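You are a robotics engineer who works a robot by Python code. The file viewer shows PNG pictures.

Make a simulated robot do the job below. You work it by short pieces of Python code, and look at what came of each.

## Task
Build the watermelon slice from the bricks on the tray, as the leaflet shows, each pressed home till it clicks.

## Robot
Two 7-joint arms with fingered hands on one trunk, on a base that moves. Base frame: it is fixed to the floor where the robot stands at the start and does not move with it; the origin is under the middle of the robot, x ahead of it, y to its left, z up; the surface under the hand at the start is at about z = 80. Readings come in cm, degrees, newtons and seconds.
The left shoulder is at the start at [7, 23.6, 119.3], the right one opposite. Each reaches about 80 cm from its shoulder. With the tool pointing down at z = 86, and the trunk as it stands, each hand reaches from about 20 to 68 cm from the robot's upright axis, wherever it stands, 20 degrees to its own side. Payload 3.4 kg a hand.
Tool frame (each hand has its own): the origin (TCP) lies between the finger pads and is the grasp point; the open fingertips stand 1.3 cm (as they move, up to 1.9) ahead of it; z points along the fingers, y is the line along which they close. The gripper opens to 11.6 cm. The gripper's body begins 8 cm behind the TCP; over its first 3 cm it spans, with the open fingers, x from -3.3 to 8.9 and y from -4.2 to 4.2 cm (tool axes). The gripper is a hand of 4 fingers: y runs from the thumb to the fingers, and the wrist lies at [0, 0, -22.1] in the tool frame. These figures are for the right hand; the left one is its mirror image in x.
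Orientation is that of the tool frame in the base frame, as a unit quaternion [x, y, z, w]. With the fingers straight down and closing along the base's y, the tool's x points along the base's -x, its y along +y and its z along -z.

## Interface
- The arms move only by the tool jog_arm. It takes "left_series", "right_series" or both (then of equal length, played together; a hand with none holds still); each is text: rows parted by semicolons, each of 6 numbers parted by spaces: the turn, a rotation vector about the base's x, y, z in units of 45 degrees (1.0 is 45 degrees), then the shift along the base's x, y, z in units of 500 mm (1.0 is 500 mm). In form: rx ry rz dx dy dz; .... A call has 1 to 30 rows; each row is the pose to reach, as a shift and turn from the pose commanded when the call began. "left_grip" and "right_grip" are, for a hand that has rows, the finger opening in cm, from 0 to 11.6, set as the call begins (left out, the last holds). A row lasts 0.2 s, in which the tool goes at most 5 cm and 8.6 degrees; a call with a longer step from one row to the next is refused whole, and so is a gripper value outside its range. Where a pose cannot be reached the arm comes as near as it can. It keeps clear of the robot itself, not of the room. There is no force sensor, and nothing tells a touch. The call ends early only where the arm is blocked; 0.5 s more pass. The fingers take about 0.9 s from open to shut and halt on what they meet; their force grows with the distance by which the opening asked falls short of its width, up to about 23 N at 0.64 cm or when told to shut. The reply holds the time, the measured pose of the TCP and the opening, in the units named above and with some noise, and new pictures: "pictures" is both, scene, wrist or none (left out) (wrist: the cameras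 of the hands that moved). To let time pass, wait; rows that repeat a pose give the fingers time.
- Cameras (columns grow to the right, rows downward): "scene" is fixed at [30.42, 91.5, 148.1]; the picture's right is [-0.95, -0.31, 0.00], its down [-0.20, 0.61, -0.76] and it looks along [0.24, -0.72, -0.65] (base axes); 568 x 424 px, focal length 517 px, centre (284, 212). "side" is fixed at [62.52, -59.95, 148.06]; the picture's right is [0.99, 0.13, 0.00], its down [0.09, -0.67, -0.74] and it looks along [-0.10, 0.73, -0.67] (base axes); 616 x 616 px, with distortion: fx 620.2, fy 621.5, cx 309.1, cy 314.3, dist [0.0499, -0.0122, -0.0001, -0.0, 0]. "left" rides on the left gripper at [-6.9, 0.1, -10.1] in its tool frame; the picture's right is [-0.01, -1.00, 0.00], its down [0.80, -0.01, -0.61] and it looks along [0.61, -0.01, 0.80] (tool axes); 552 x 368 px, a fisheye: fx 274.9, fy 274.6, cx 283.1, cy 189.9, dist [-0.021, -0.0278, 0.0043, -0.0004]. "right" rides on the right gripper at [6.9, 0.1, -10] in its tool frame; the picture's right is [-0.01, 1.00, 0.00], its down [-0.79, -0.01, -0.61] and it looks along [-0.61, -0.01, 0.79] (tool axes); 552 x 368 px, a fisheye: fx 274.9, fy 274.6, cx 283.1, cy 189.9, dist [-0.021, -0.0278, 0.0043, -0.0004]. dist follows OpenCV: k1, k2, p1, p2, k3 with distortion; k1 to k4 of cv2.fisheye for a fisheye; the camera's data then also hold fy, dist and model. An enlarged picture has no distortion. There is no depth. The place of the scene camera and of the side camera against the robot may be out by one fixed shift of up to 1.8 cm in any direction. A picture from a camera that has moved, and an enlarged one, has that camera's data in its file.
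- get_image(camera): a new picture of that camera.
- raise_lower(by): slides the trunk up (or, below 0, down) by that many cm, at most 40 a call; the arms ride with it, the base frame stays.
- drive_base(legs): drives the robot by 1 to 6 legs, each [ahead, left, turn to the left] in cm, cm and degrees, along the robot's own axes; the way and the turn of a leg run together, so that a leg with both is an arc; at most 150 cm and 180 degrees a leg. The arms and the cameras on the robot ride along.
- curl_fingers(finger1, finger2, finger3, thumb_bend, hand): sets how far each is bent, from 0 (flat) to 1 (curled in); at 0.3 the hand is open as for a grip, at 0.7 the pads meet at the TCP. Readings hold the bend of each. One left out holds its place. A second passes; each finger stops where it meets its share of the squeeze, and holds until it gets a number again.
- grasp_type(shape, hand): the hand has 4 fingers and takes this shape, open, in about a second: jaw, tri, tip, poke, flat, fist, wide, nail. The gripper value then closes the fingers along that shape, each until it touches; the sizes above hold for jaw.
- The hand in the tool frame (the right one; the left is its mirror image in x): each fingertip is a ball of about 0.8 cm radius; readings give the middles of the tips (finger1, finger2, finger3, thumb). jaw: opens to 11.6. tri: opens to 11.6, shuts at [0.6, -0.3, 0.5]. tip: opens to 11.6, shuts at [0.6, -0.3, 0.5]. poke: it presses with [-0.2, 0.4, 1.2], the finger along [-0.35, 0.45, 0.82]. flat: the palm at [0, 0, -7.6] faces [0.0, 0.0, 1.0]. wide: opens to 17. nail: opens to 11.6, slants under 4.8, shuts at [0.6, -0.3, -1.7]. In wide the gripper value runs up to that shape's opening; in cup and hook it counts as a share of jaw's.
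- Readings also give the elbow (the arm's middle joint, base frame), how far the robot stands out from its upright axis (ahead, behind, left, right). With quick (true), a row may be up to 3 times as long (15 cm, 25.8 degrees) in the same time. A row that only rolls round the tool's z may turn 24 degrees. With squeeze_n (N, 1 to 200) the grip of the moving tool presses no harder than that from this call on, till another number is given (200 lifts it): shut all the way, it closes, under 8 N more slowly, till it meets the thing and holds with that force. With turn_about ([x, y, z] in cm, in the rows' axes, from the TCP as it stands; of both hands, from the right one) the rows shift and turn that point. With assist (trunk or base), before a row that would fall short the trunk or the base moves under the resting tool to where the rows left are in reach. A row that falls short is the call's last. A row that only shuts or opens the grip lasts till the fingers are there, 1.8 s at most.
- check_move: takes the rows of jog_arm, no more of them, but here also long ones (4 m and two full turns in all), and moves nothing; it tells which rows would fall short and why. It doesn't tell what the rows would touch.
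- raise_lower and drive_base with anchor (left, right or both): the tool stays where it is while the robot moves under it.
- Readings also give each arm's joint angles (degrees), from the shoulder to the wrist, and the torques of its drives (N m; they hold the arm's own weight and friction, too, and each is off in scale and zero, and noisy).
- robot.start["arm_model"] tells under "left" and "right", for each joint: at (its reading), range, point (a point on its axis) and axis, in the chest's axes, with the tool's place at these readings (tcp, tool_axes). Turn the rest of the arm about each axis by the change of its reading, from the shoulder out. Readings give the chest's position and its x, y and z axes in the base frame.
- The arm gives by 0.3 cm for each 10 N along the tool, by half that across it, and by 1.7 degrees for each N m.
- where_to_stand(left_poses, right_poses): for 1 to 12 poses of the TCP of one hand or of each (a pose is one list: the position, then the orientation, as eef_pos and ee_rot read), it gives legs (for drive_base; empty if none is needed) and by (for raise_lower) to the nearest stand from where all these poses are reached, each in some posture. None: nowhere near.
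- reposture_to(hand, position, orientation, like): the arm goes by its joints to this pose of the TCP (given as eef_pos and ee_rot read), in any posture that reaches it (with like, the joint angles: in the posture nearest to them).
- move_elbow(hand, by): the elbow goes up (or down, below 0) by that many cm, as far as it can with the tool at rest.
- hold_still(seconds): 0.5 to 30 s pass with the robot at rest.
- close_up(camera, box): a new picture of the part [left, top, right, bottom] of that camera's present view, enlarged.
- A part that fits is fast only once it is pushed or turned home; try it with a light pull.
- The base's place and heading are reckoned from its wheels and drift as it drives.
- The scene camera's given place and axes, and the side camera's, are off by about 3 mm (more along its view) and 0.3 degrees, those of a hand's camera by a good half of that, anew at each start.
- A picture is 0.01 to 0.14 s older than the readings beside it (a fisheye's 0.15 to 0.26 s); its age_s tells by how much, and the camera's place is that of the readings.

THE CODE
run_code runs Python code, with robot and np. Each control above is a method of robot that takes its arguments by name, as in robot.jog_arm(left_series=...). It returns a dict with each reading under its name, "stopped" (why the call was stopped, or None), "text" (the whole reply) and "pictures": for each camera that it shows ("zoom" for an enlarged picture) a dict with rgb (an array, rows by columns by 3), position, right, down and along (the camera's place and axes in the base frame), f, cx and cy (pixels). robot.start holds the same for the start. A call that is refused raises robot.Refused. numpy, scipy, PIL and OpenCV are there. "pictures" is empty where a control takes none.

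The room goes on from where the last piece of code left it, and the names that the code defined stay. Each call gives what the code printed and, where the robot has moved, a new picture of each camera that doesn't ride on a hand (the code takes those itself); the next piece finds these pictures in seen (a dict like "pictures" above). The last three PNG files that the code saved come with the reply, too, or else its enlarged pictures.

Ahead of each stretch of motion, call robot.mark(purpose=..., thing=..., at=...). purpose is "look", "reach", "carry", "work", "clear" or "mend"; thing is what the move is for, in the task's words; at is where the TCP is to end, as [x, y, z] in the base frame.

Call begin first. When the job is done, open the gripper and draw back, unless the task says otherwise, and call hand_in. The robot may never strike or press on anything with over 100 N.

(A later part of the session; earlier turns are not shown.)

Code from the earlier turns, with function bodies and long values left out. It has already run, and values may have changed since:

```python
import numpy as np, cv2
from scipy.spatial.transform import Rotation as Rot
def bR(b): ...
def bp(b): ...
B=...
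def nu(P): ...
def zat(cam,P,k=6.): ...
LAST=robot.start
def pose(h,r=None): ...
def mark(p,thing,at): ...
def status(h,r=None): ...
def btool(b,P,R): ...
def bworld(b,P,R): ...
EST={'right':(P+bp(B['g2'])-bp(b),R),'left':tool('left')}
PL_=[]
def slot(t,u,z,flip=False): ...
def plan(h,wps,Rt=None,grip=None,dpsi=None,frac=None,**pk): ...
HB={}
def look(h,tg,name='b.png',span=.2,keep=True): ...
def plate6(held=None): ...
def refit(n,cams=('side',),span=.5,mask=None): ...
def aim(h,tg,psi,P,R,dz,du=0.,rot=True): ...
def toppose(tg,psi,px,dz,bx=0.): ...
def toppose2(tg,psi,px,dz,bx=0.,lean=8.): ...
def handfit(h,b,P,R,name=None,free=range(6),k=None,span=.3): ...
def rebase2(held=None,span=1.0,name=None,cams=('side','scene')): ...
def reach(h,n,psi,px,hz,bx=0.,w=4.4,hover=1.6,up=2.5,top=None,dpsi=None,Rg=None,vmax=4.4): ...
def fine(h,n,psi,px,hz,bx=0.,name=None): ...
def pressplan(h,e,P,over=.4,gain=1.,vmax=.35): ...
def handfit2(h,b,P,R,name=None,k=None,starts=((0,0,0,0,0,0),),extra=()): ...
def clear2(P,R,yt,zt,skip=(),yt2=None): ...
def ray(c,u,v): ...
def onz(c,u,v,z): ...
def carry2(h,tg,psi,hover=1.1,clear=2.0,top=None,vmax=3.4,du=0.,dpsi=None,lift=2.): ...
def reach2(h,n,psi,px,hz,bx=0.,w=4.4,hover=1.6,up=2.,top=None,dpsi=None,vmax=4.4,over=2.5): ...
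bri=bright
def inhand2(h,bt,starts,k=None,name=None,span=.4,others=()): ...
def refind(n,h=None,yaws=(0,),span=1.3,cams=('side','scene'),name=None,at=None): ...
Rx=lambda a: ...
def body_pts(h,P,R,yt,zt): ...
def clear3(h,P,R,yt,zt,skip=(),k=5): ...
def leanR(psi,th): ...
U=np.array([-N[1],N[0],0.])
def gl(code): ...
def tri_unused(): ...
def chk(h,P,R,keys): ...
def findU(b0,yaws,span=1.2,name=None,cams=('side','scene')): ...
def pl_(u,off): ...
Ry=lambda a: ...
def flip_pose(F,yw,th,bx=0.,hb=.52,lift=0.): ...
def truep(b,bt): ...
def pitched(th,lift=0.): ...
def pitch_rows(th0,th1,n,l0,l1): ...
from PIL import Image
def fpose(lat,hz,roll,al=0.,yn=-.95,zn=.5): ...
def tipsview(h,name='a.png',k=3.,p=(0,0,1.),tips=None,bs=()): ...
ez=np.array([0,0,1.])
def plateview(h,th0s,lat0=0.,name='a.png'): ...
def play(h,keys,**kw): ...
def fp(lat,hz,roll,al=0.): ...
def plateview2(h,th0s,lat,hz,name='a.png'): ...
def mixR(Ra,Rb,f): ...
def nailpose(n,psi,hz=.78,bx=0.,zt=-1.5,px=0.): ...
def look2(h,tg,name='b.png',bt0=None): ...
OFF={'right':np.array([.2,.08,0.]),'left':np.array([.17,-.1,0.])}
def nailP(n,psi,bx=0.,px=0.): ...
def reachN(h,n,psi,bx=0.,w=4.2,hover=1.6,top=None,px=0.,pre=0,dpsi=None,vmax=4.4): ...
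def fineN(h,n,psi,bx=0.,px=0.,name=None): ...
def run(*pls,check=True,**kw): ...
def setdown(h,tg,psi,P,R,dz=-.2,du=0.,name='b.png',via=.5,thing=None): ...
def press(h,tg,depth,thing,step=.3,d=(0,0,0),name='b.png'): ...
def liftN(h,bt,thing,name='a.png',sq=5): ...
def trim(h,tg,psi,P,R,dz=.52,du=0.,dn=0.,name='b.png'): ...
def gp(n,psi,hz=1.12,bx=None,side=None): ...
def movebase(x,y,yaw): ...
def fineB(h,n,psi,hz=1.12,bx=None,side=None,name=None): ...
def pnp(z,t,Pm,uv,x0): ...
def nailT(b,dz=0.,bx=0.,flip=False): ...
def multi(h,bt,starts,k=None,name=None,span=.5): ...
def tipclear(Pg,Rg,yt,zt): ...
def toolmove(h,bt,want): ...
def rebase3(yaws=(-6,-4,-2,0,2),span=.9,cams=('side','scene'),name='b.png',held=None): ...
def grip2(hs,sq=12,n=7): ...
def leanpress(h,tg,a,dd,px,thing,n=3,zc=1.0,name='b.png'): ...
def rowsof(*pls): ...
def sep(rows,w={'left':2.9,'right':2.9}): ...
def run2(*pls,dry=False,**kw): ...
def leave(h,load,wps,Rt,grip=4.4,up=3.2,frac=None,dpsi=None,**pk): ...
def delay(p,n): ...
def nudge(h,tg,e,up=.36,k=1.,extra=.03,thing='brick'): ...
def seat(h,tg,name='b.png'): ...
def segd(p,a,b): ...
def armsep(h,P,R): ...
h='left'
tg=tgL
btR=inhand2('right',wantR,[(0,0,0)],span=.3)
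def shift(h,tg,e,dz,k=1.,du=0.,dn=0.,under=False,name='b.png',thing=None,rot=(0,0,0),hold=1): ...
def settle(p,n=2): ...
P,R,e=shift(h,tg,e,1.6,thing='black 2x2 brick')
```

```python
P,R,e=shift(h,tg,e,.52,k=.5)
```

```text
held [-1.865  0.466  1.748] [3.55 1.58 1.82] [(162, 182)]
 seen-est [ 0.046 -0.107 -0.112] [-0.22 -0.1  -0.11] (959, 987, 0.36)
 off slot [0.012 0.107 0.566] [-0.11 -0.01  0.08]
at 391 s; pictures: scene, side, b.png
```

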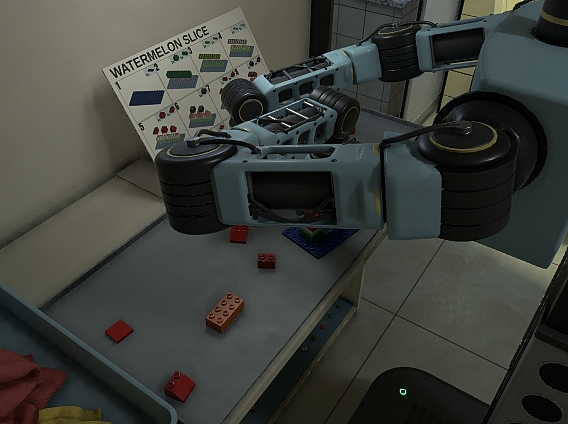

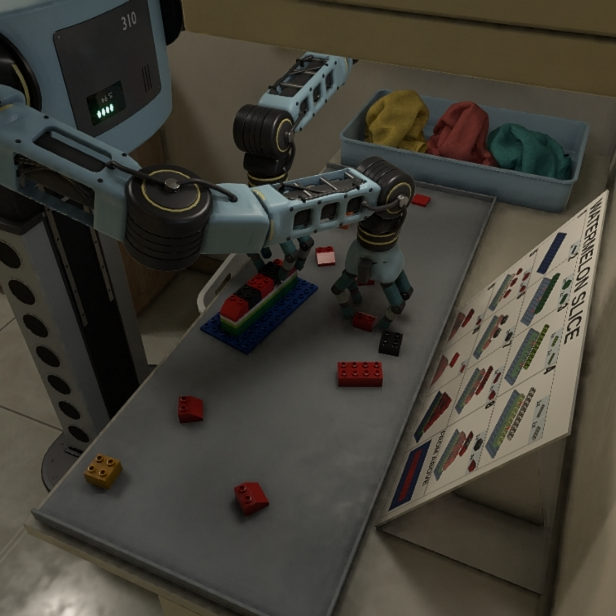

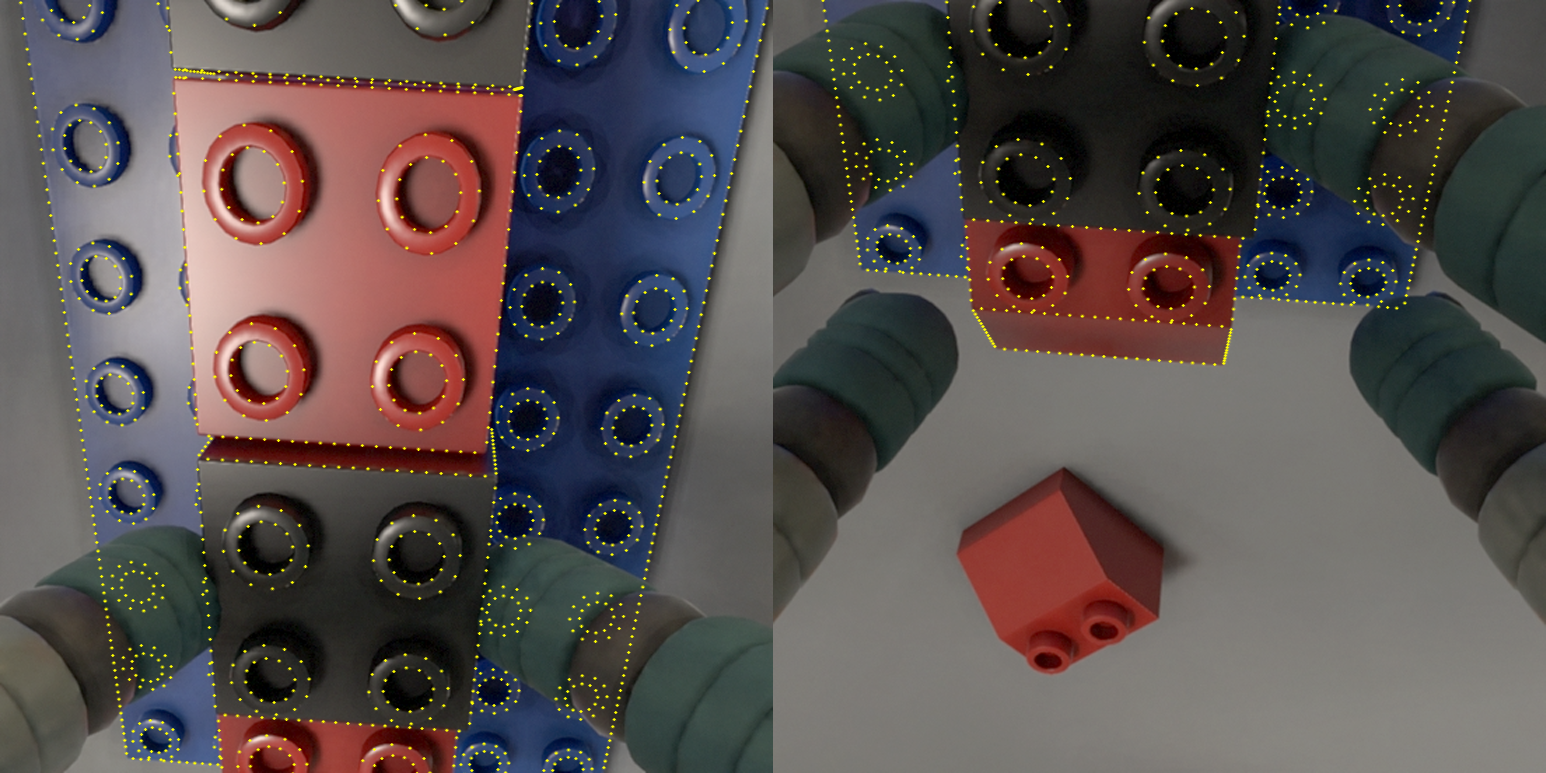

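```python
P,R,e=shift(h,tg,e,.15,dn=-.02,under=True,thing='black 2x2 brick')
```

```text
seen-est [ 0.184  0.107 -0.178] [-0.29 -0.11 -0.24] (923, 943, 0.36)
 off slot [-0.    -0.005  0.336] [ 0.06 -0.02  0.16] [(146, 168)] load 0.03 read-seen [ 0.01 -0.06 -0.1 ]
at 391 s; pictures: scene, side, b.png
```

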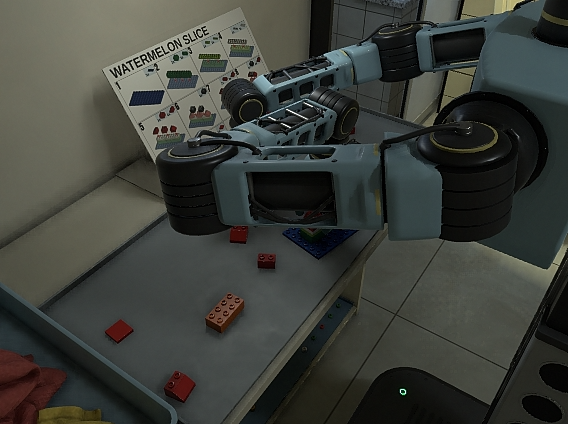

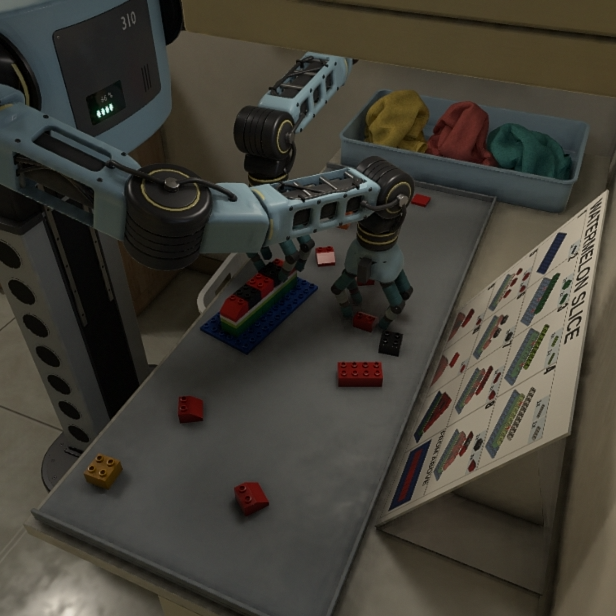

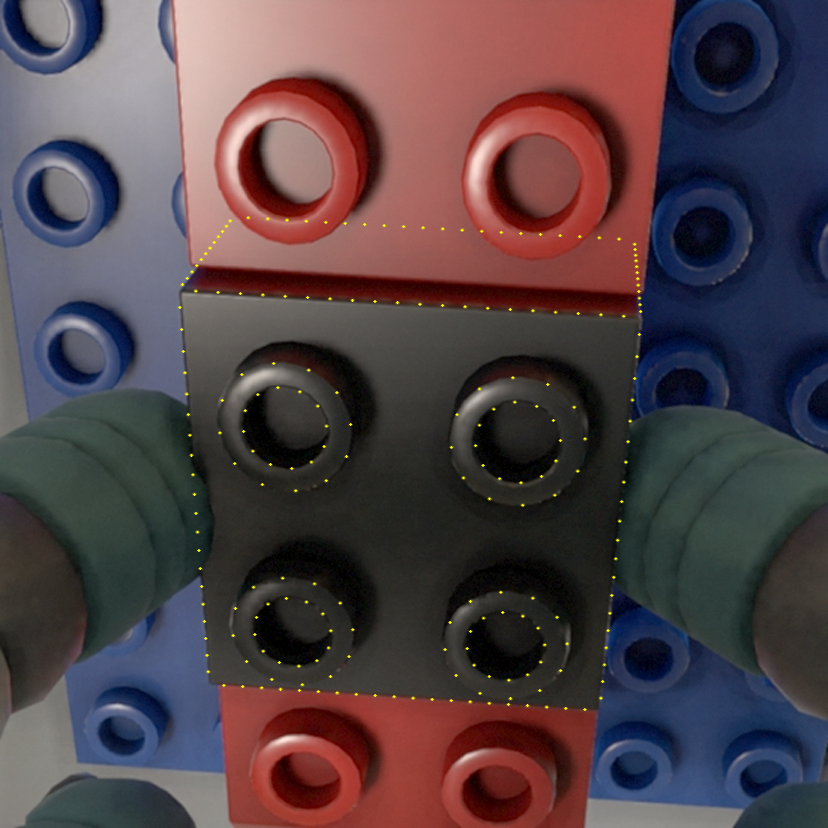

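```python
def zeros(n): return ';'.join(['0 0 0 0 0 0']*n)
Pc,Rc=EST[h]; mark('work','press the black 2x2 brick home',Pc-ez*1.05)
r=play(h,[(Pc-ez*1.05*k/4,Rc) for k in range(1,5)],right_series=zeros(4),right_grip=0); print(r['time_s'],r['left_fingertips'],r['right_fingertips'])
P,R,e=look2(h,tg); print(bp(btool(tg,P,R)))
```

```text
392.8 [[-1.84, 2.74, 0.4], [1.88, 3.44, 0.41], [1.91, -3.0, 0.37], [-1.74, -1.45, 0.27]] [[1.94, 1.39, 0.55], [-1.85, 2.32, 0.48], [-2.0, -2.29, 0.51], [1.91, -1.25, 0.43]]
 seen-est [ 0.143  0.122 -0.162] [-0.7  -0.01 -0.37] (912, 946, 0.35)
 off slot [ 0.093 -0.001 -0.007] [ 0.25 -1.84  0.26] [(149, 179)] load 0.21 read-seen [ 0.05 -0.08 -0.11]
[-1.779  0.471  1.184]
at 393 s; pictures: scene, side, b.png
```

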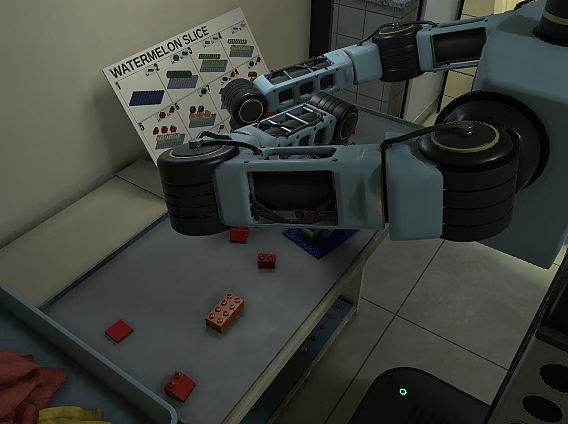

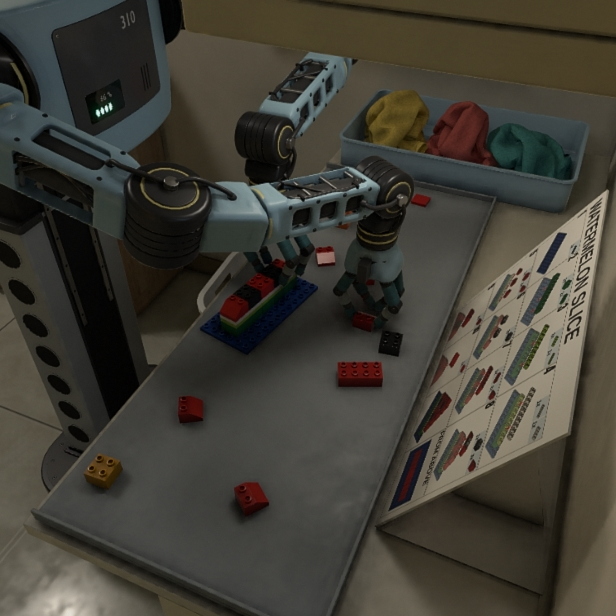

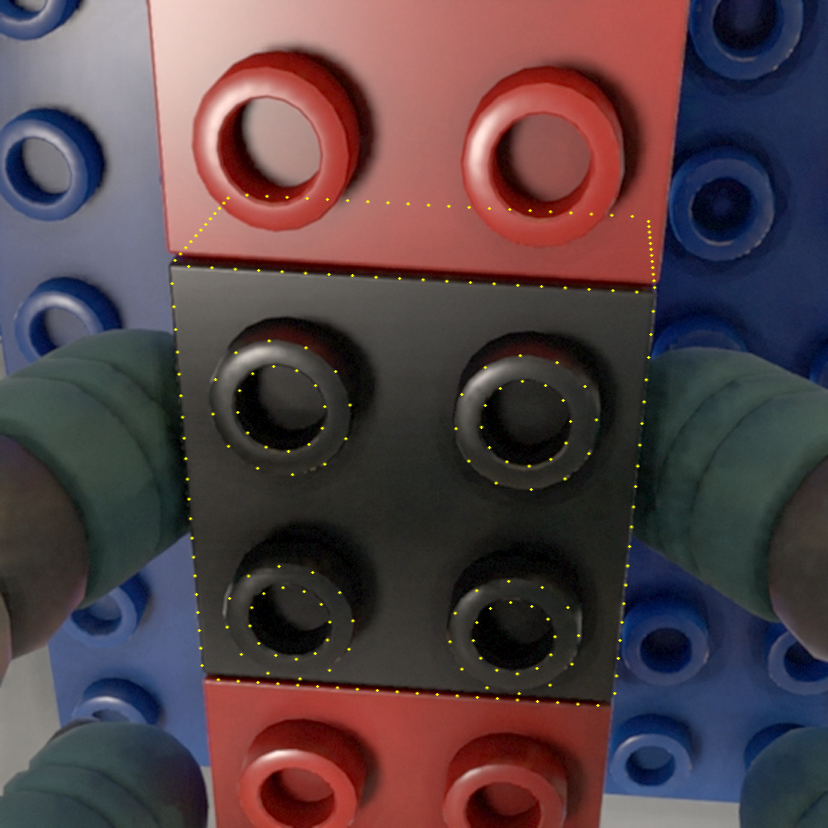

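```python
PL_.append(dict(tg)); B.pop('k3',None)
refind('sH',span=.4,name='a.png'); print({k:(bp(b).round(2),round(b['yaw'],1),nu(bp(b)).round(1)) for k,b in B.items()})
psiL=B['sH']['yaw']-360; PgL,RgL,px=gp('sH',psiL,hz=1.4,bx=-.3); sg=np.sign(RgL[:,1]@U[:3] if len(U)==3 else RgL[:2,1]@U)
for w in(9.,10.,11.):
    yt=w/2+.8; Pq=PgL-RgL[:,1]*sg*(yt-2.37-.12); print(w,px,Pq.round(2),clear3('left',Pq,RgL,yt,.5,skip=('sH',)))
btR=inhand2('right',btR,[(0,0,0)],span=.3,name='b.png')
z1=zat('scene',bp(B['sH'])+[0,2,1],4.); Image.fromarray(np.array(bri(z1,2.0,1100))).save('c.png')
```

```text
sH moved [0.01 0.   0.  ] -0.0 [(0, 33), (210, 214)]
{'sB': (array([39.93, -8.26, 80.96]), np.float64(14.6), array([40.7,  2.8, 81. ])), 'sC': (array([ 50.91, -20.41,  80.96]), np.float64(36.3), array([54.5, -6. , 81. ])), 'ye': (array([ 31.87, -19.3 ,  80.96]), np.float64(-13.2), array([ 35.9, -10. ,  81. ])), 'r4': (array([62.49,  1.14, 80.96]), np.float64(7.8), array([59.9, 17.9, 81. ])), 'k2': (array([66.72,  8.13, 80.96]), np.float64(-7.7), array([62.1, 25.7, 81. ])), 'sE': (array([62.66, 13.06, 80.96]), np.float64(70.9), array([56.9, 29.4, 81. ])), 'sF': (array([61.6 , 24.2 , 80.96]), np.float64(102.7), array([52.9, 39.8, 81. ])), 'sG': (array([54.33, 28.64, 80.96]), np.float64(-73.4), array([44.7, 42.2, 81. ])), 'or': (array([56.58, 42.41, 80.96]), np.float64(-103.4), array([43.1, 56. , 81. ])), 'sH': (array([57.41, 56.87, 80.96]), np.float64(174.5), array([40.1, 70.2, 81. ])), 'ti': (array([71.31, 50.83, 80.96]), np.float64(-20.2), array([55.1, 68.1, 81. ])), 'base': (array([45.42, 14.34, 80.96]), np.float64(62.6), array([39.9, 26. , 81. ]))}
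9.0 1.9 [55.54 54.22 82.86] [('bin', (0.06, 'f')), ('rimL', (0.24, 'f')), ('or', (2.03, 'f')), ('tray', (3.07, 'f')), ('ti', (11.61, 'f'))]
10.0 1.9 [55.49 53.73 82.86] [('rimL', (0.24, 'f')), ('bin', (0.48, 'f')), ('or', (1.16, 'f')), ('tray', (3.11, 'f')), ('ti', (11.83, 'f'))]
11.0 1.9 [55.45 53.23 82.86] [('rimL', (0.24, 'f')), ('or', (0.28, 'f')), ('bin', (0.94, 'f')), ('tray', (3.12, 'f')), ('ti', (12.13, 'f'))]
 held [-1.526 -0.012  1.626] [-0.41 -0.01 -0.17] [(152, 168)]
  tips on brick [[3.46, -1.42, 1.07], [-0.33, -2.34, 1.13], [-0.47, 2.27, 1.13], [3.44, 1.22, 1.21]]
at 393 s; pictures: a.png, b.png, c.png
```

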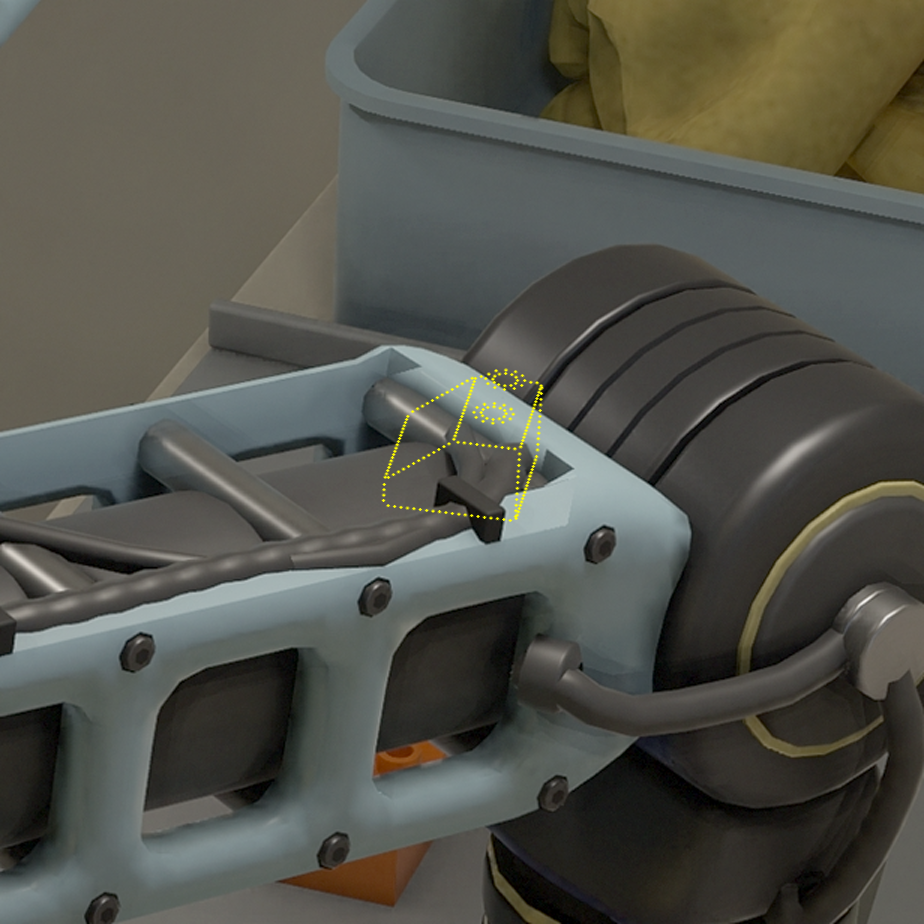

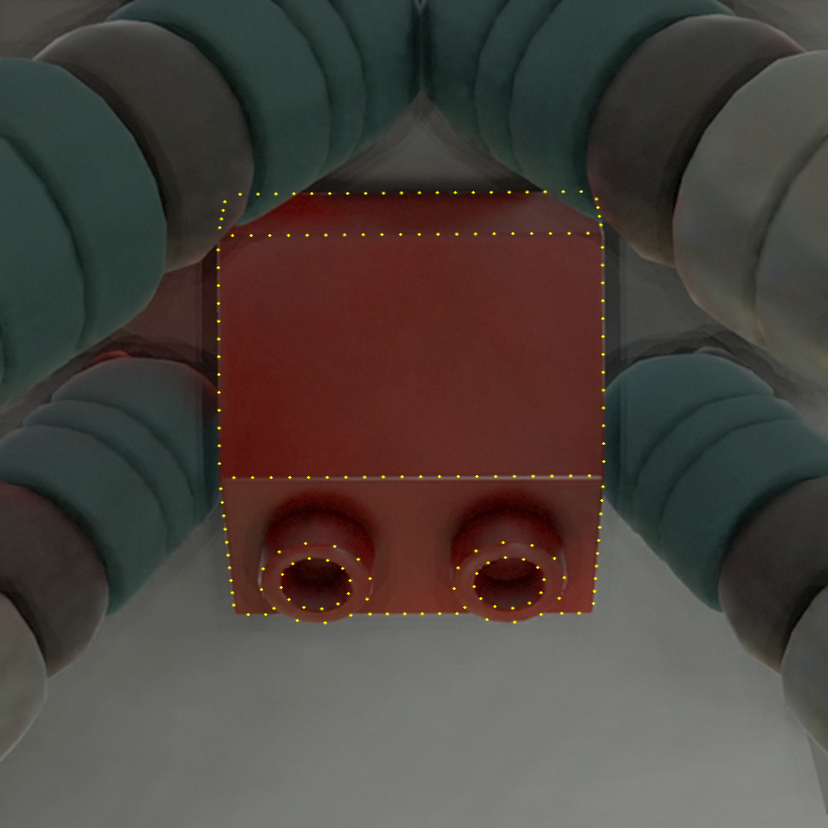

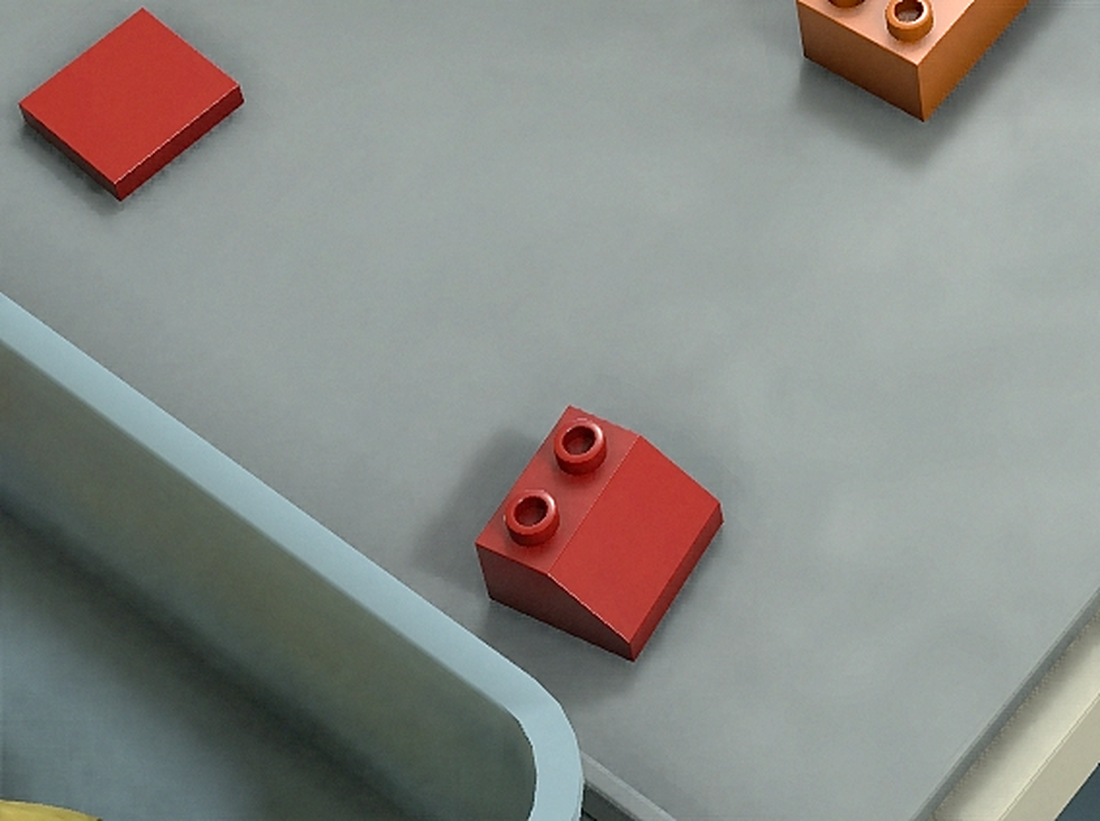

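```python
Pc,Rc=EST[h]; mark('clear','black 2x2 brick',Pc+ez*3.6)
r=play(h,[(Pc+ez*d,Rc) for d in(.15,.4,1.2,2.4,3.3,3.6)],left_grip=10.); print(r['left_fingertips'],r['right_fingertips'])
EST[h]=(pose(h)[0]-OFF[h],Rc)
btR=inhand2('right',btR,[(0,0,0)],span=.3,name='b.png'); HB['right']=btR
yt=5.8; Pq=PgL-RgL[:,1]*sg*(yt-2.37-.12); Uv=np.array([.274,.962,0])
pl=settle(plan('left',[EST['left'][0]+[1,4,.8],Pq+ez*6-Uv*1.5,Pq+ez*1.9-Uv*.4],RgL,frac=[.1,1,1]))
tgR=slot('slope',4.8,5.76); psi=B['base']['yaw']-180
pr=delay(settle(carry2('right',tgR,psi,hover=.8,clear=.9,vmax=3.4)),4)
rows=run2(pl,pr,dry=True)
```

```text
[[-1.89, 5.8, 0.54], [1.87, 5.81, 0.52], [1.92, -5.85, 0.42], [-1.86, -5.72, 0.48]] [[1.92, 0.62, 0.3], [-1.9, 2.12, 0.5], [-1.91, -2.11, 0.46], [1.9, -0.47, 0.23]]
 held [-1.54  -0.004  1.568] [-0.49  0.08 -0.04] [(125, 133)]
  tips on brick [[3.46, -0.64, 1.26], [-0.36, -2.13, 1.05], [-0.37, 2.1, 1.13], [3.44, 0.45, 1.34]]
15 rows, sep [5.9, 6.7, 8.0, 9.2, 10.4, 12.2, 14.3, 15.2, 16.1, 17.5, 19.3, 20.7, 21.0, 21.0, 21.0] every row is in reach
left fingertips at the last pose, as now bent (base frame): [[53.1, 47.7, 84.0], [56.8, 47.3, 84.0], [58.0, 58.9, 84.1], [54.3, 59.2, 84.0]]
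right fingertips at the last pose, as now bent (base frame): [[50.0, 21.3, 88.8], [49.6, 17.2, 88.7], [45.8, 19.2, 88.8], [49.0, 21.8, 88.9]]
at 396 s; pictures: scene, side, b.png
```

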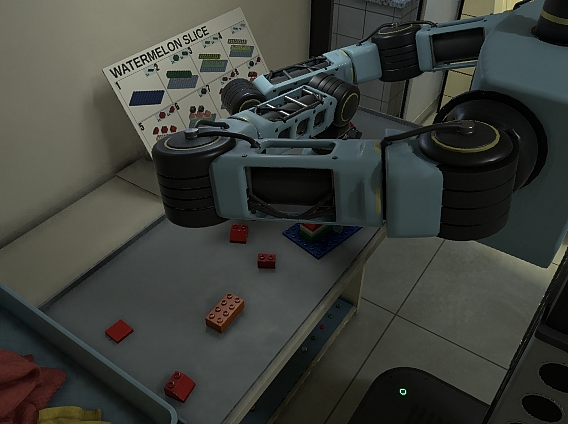

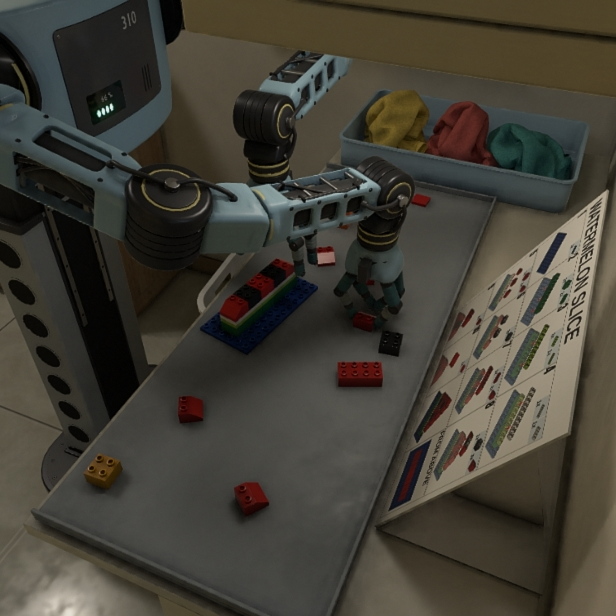

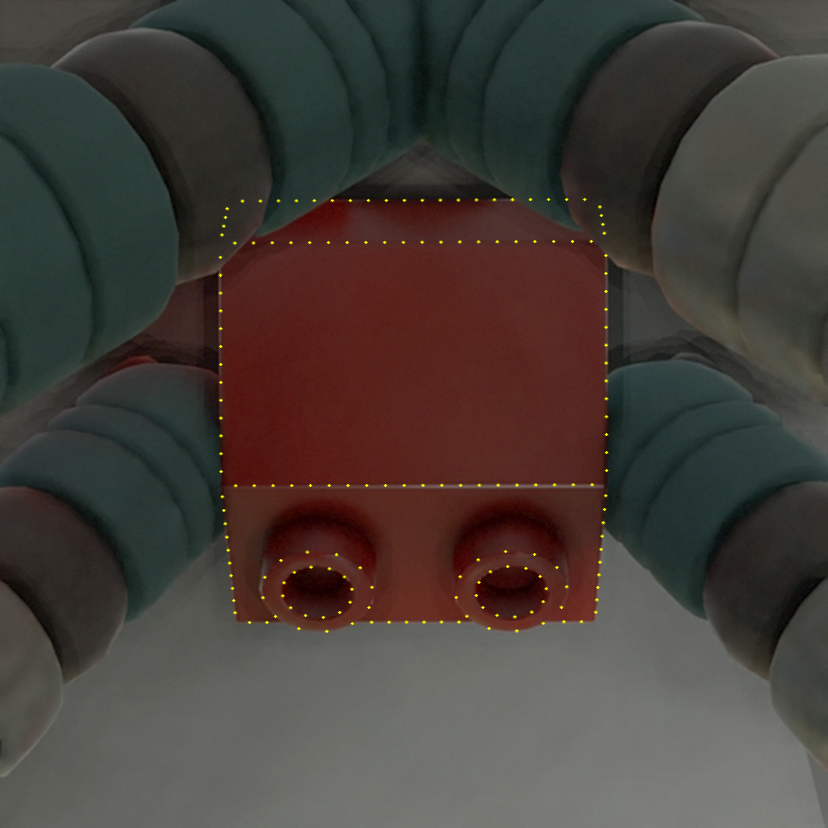

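```python
mark('carry','red slope',pr['end'][0]); run2(pl,pr); h='right'; print(LAST['right_fingertips'])
rebase2(span=.4,name='a.png',held=bworld(HB[h],*EST[h]),cams=('side',)); tg=slot('slope',4.8,5.76); psi=B['base']['yaw']-180
P,R,e=look(h,tg); OFF[h]=pose(h)[0]-P
```

```text
left 15 rows t=399.5 sep 5.9 read-est [ 0.12 -0.11 -0.38] [-0.22  0.13  0.14] w 10.06
right 15 rows t=399.5 sep 5.9 read-est [ 0.11 -0.1   0.21] [ 0.    0.16 -0.11] w 0.85
[[1.92, 0.62, 0.3], [-1.9, 2.12, 0.5], [-1.91, -2.11, 0.46], [1.9, -0.47, 0.23]]
 plate moved [-0.001  0.023  0.   ] 0.09 [(1077, 1131)]
 held [-1.514 -0.005  1.535] [-0.33  0.09 -0.03] [(125, 133)]
 seen-est [-0.106 -0.073  0.114] [ 0.16  0.26 -0.05] (1286, 1303, 0.29)
 off slot [-0.086  0.041  0.947] [ 0.46 -0.03 -0.15]
at 402 s; pictures: scene, side, a.png, b.png
```

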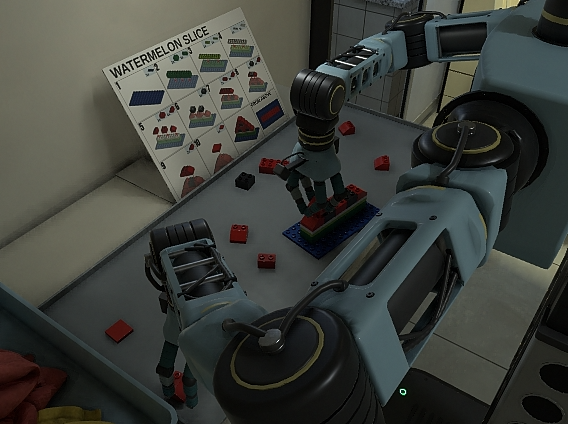

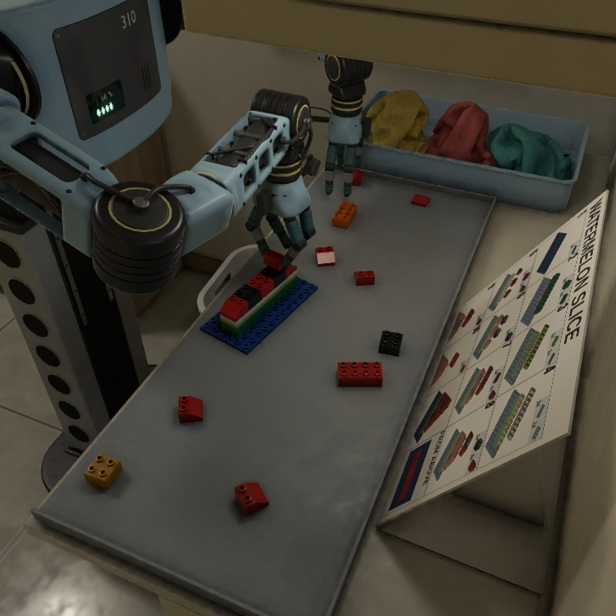

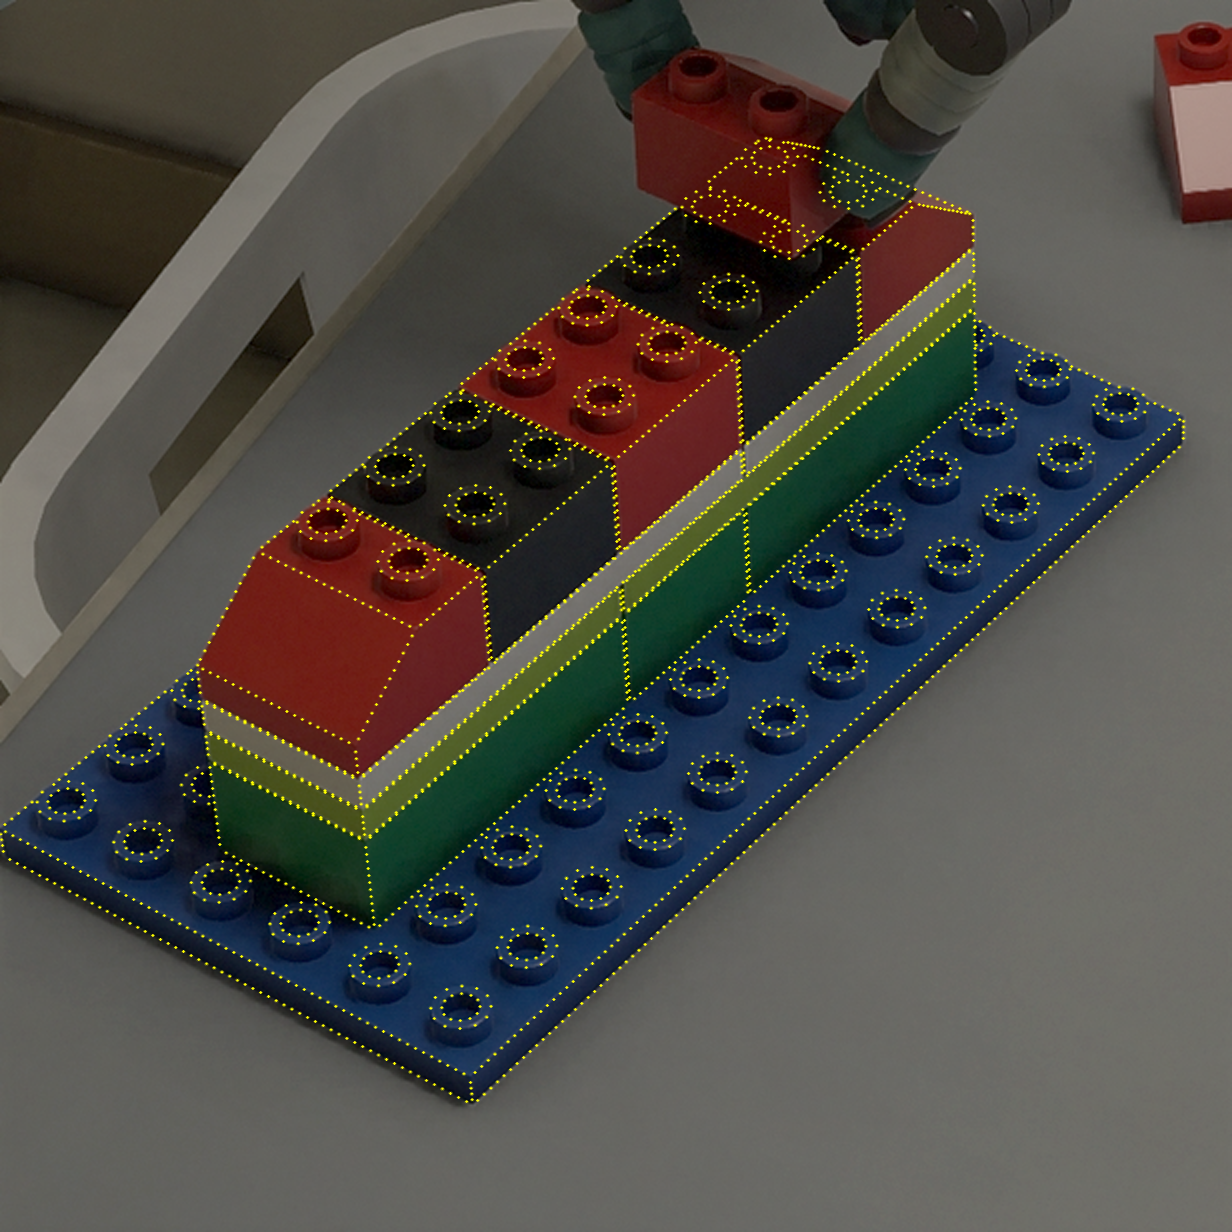

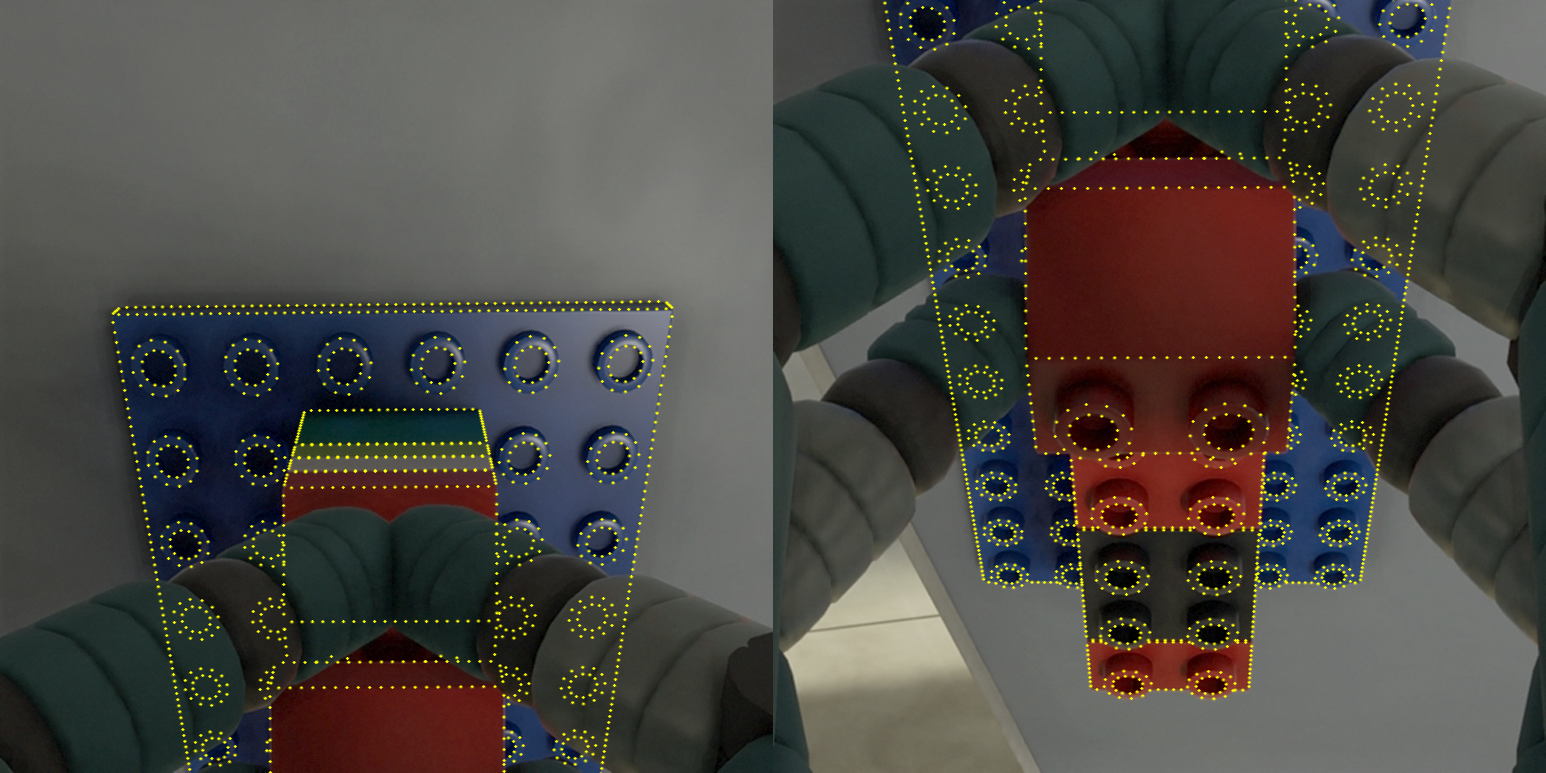

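```python
P,R,e=shift(h,tg,e,.53)
```

```text
held [-1.526 -0.005  1.536] [-0.35 -0.3  -0.01] [(125, 134)]
 seen-est [-0.042 -0.031  0.008] [ 0.15  0.25 -0.04] (1283, 1297, 0.29)
 off slot [ 0.055 -0.038  0.422] [ 0.43  0.36 -0.15]
at 405 s; pictures: scene, side, b.png
```

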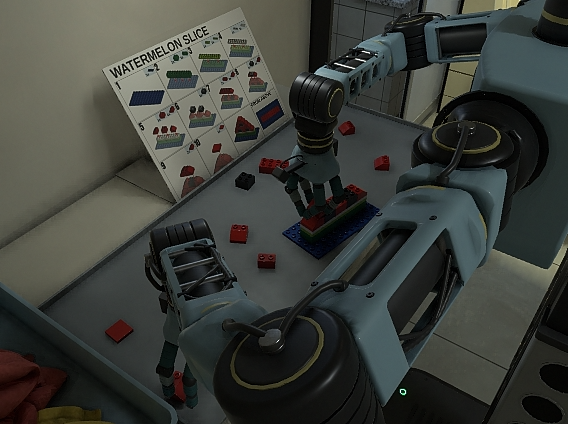

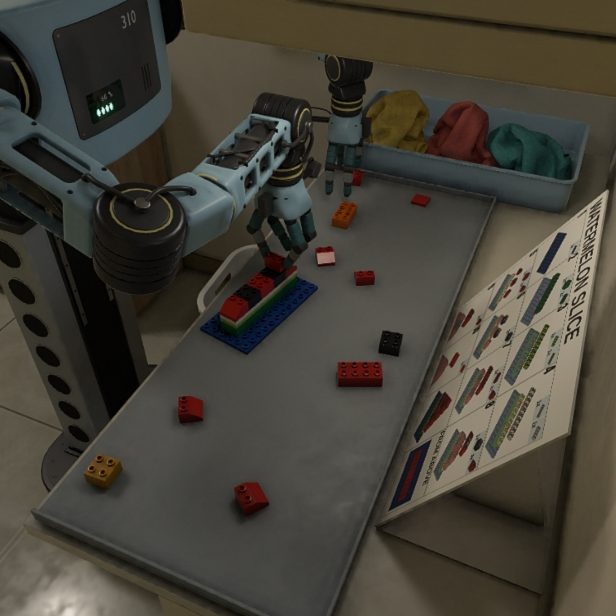

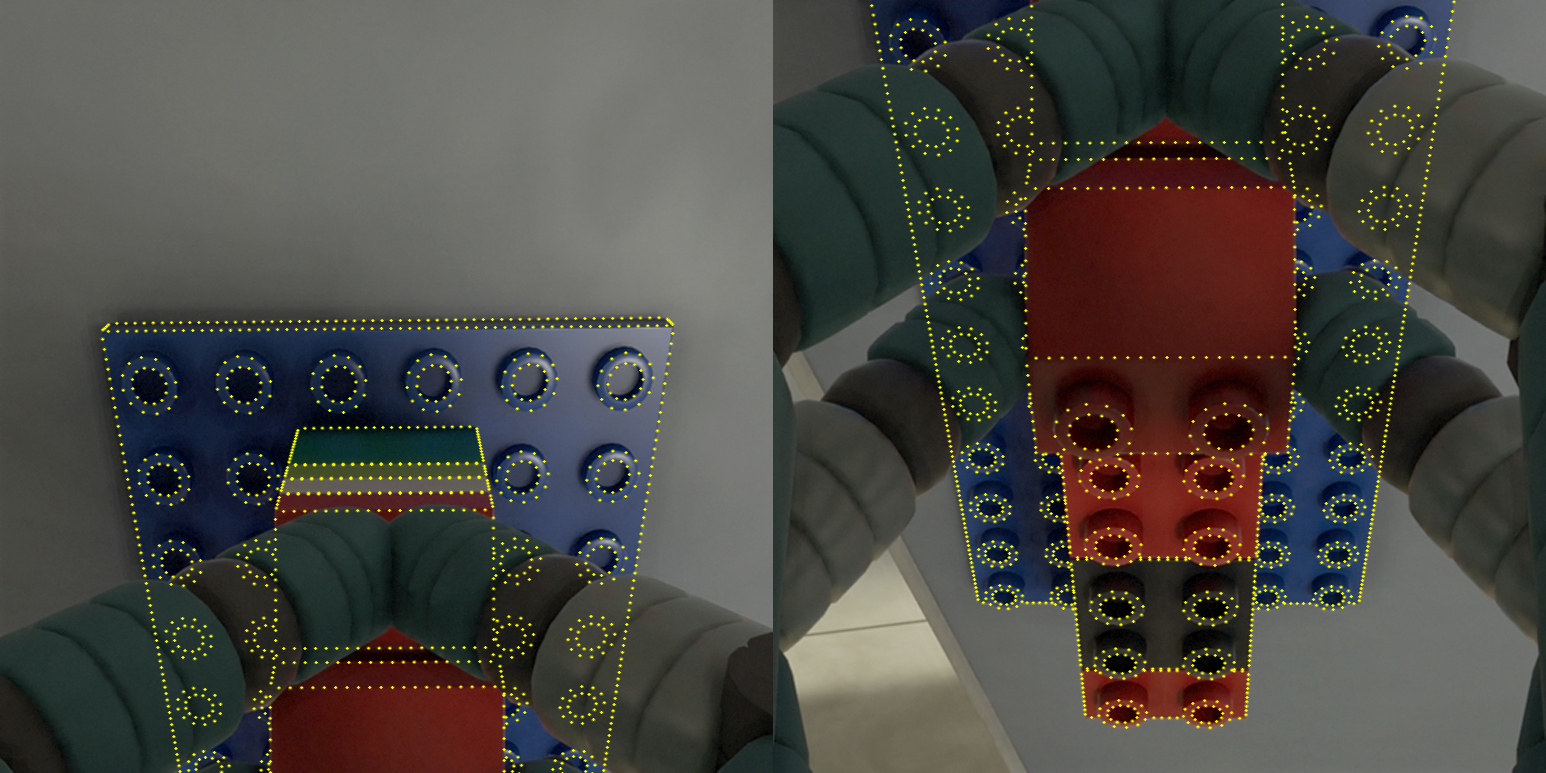

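```python
Pc,Rc=EST[h]; d=bR(B['base'])@[-.075,.045,0]; mark('carry','red slope',Pc+d-ez*.25)
play(h,[(Pc+d,Rc),(Pc+d-ez*.1,Rc),(Pc+d-ez*.25,Rc),(Pc+d-ez*.25,Rc)]); P,R,e=look2(h,tg)
r=robot.get_image(camera='left'); Image.fromarray(np.array(bri(r['pictures']['left'],1.6,1100))).save('a.png'); status('left')
```

```text
seen-est [-0.039 -0.028 -0.022] [0.15 0.26 0.04] (1299, 1312, 0.28)
 off slot [0.03  0.006 0.389] [ 0.55 -2.14 -0.13] [(130, 135)] load 0.20 read-seen [ 0.26 -0.03 -0.01]
left t 406.7 P [55.52 53.23 84.38] psi 174.61 tilt [-0.22  0.13] w 10.06 q [81.9, 93.9, -107.4, 125.7, 75.0, -69.1, -45.0] 
   tq [4.27, 0.91, 5.21, 1.12, 0.0, 0.01, 0.02] tips [[-1.89, 5.8, 0.54], [1.87, 5.81, 0.52], [1.92, -5.85, 0.42], [-1.86, -5.72, 0.48]]
at 410 s; pictures: scene, side, b.png, a.png
```

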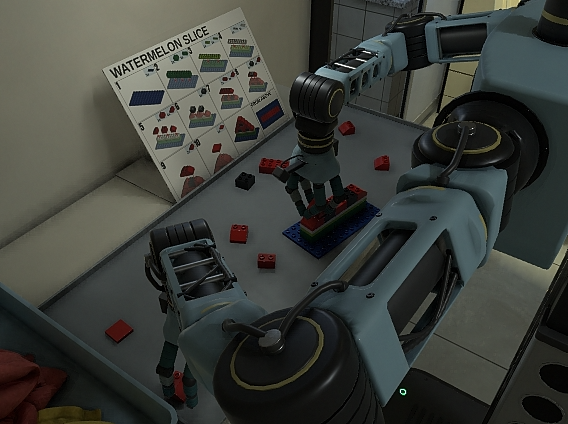

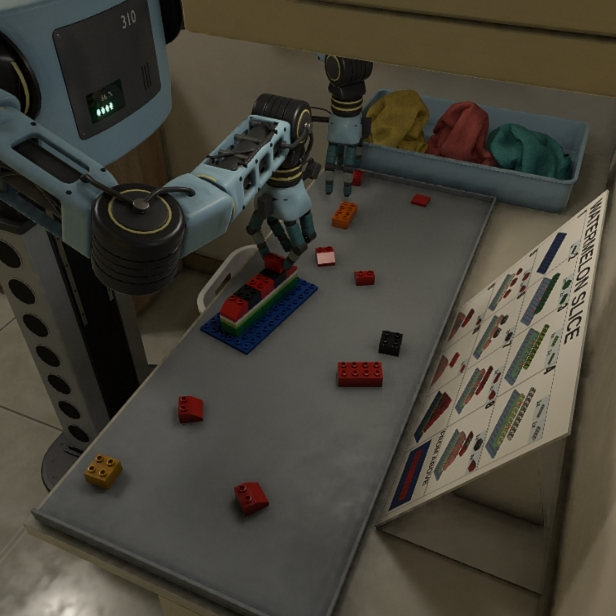

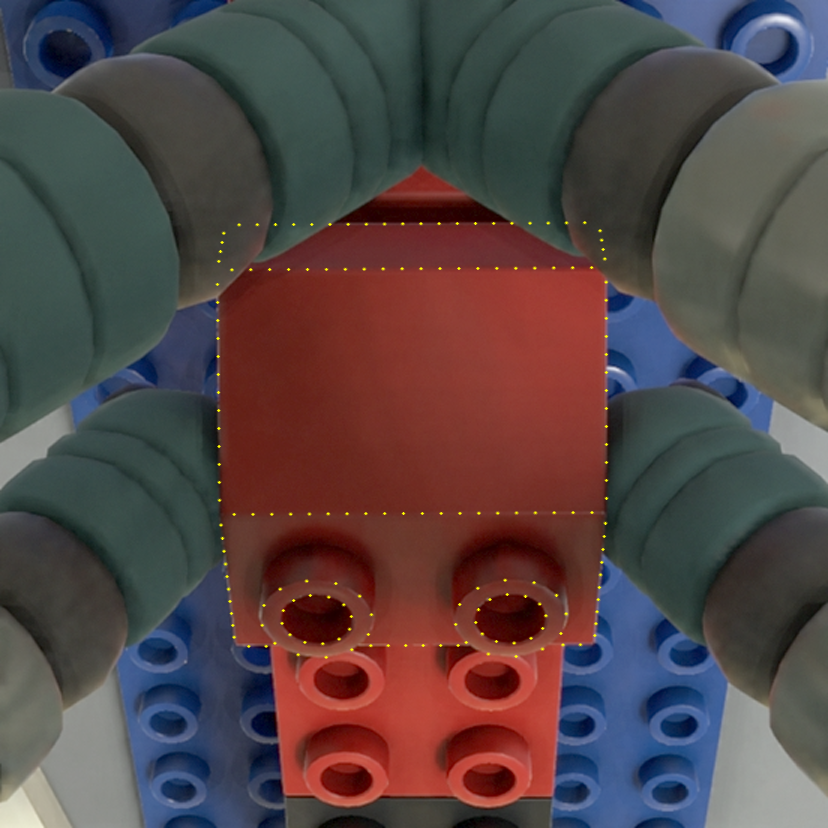

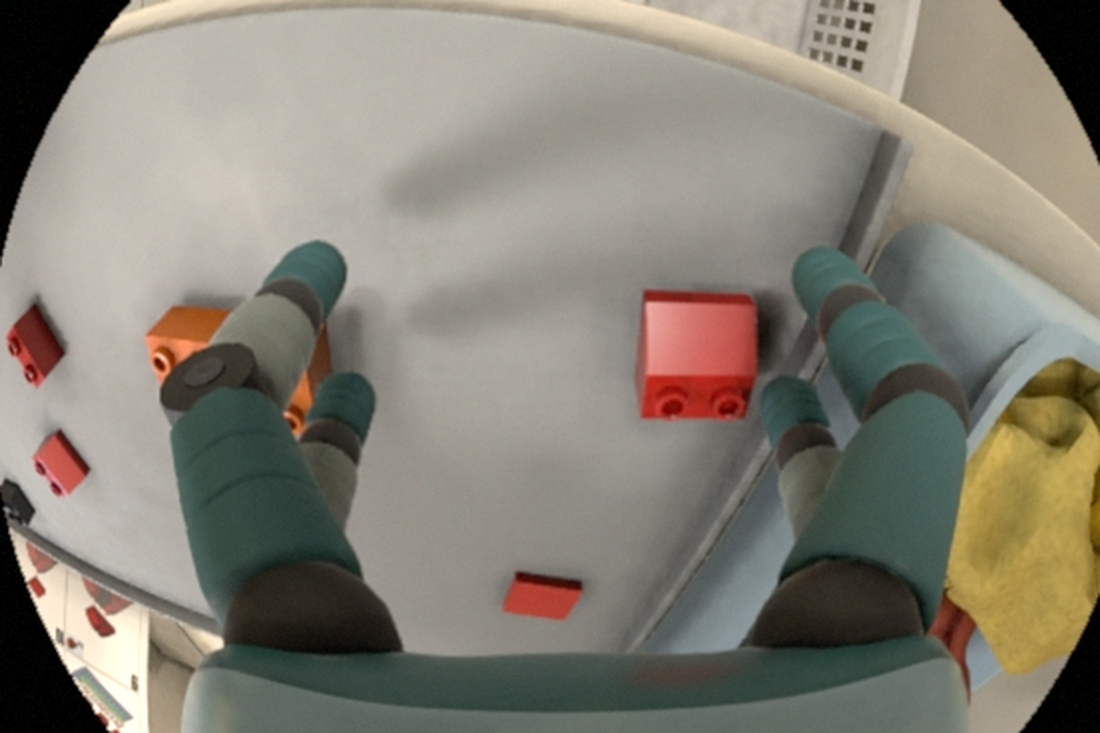

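```python
P,R,e=leanpress(h,tg,4.,1.05,-1.9,'red slope',n=4); print(bp(btool(tg,P,R)))
```

```text
[[1.92, 0.62, 0.3], [-1.89, 2.15, 0.44], [-1.91, -2.13, 0.43], [1.9, -0.47, 0.23]] [4.56, -1.45, -0.26, 0.51, -0.34, 0.71, 0.25]
 seen-est [-0.15   0.059 -0.039] [-0.2   0.23  0.01] (1231, 1246, 0.3)
 off slot [0.022 0.004 0.013] [0.16 0.26 0.03] [(142, 149)] load 0.70 read-seen [ 0.37 -0.11  0.  ]
[-1.461 -0.008  1.333]
at 413 s; pictures: scene, side, b.png
```

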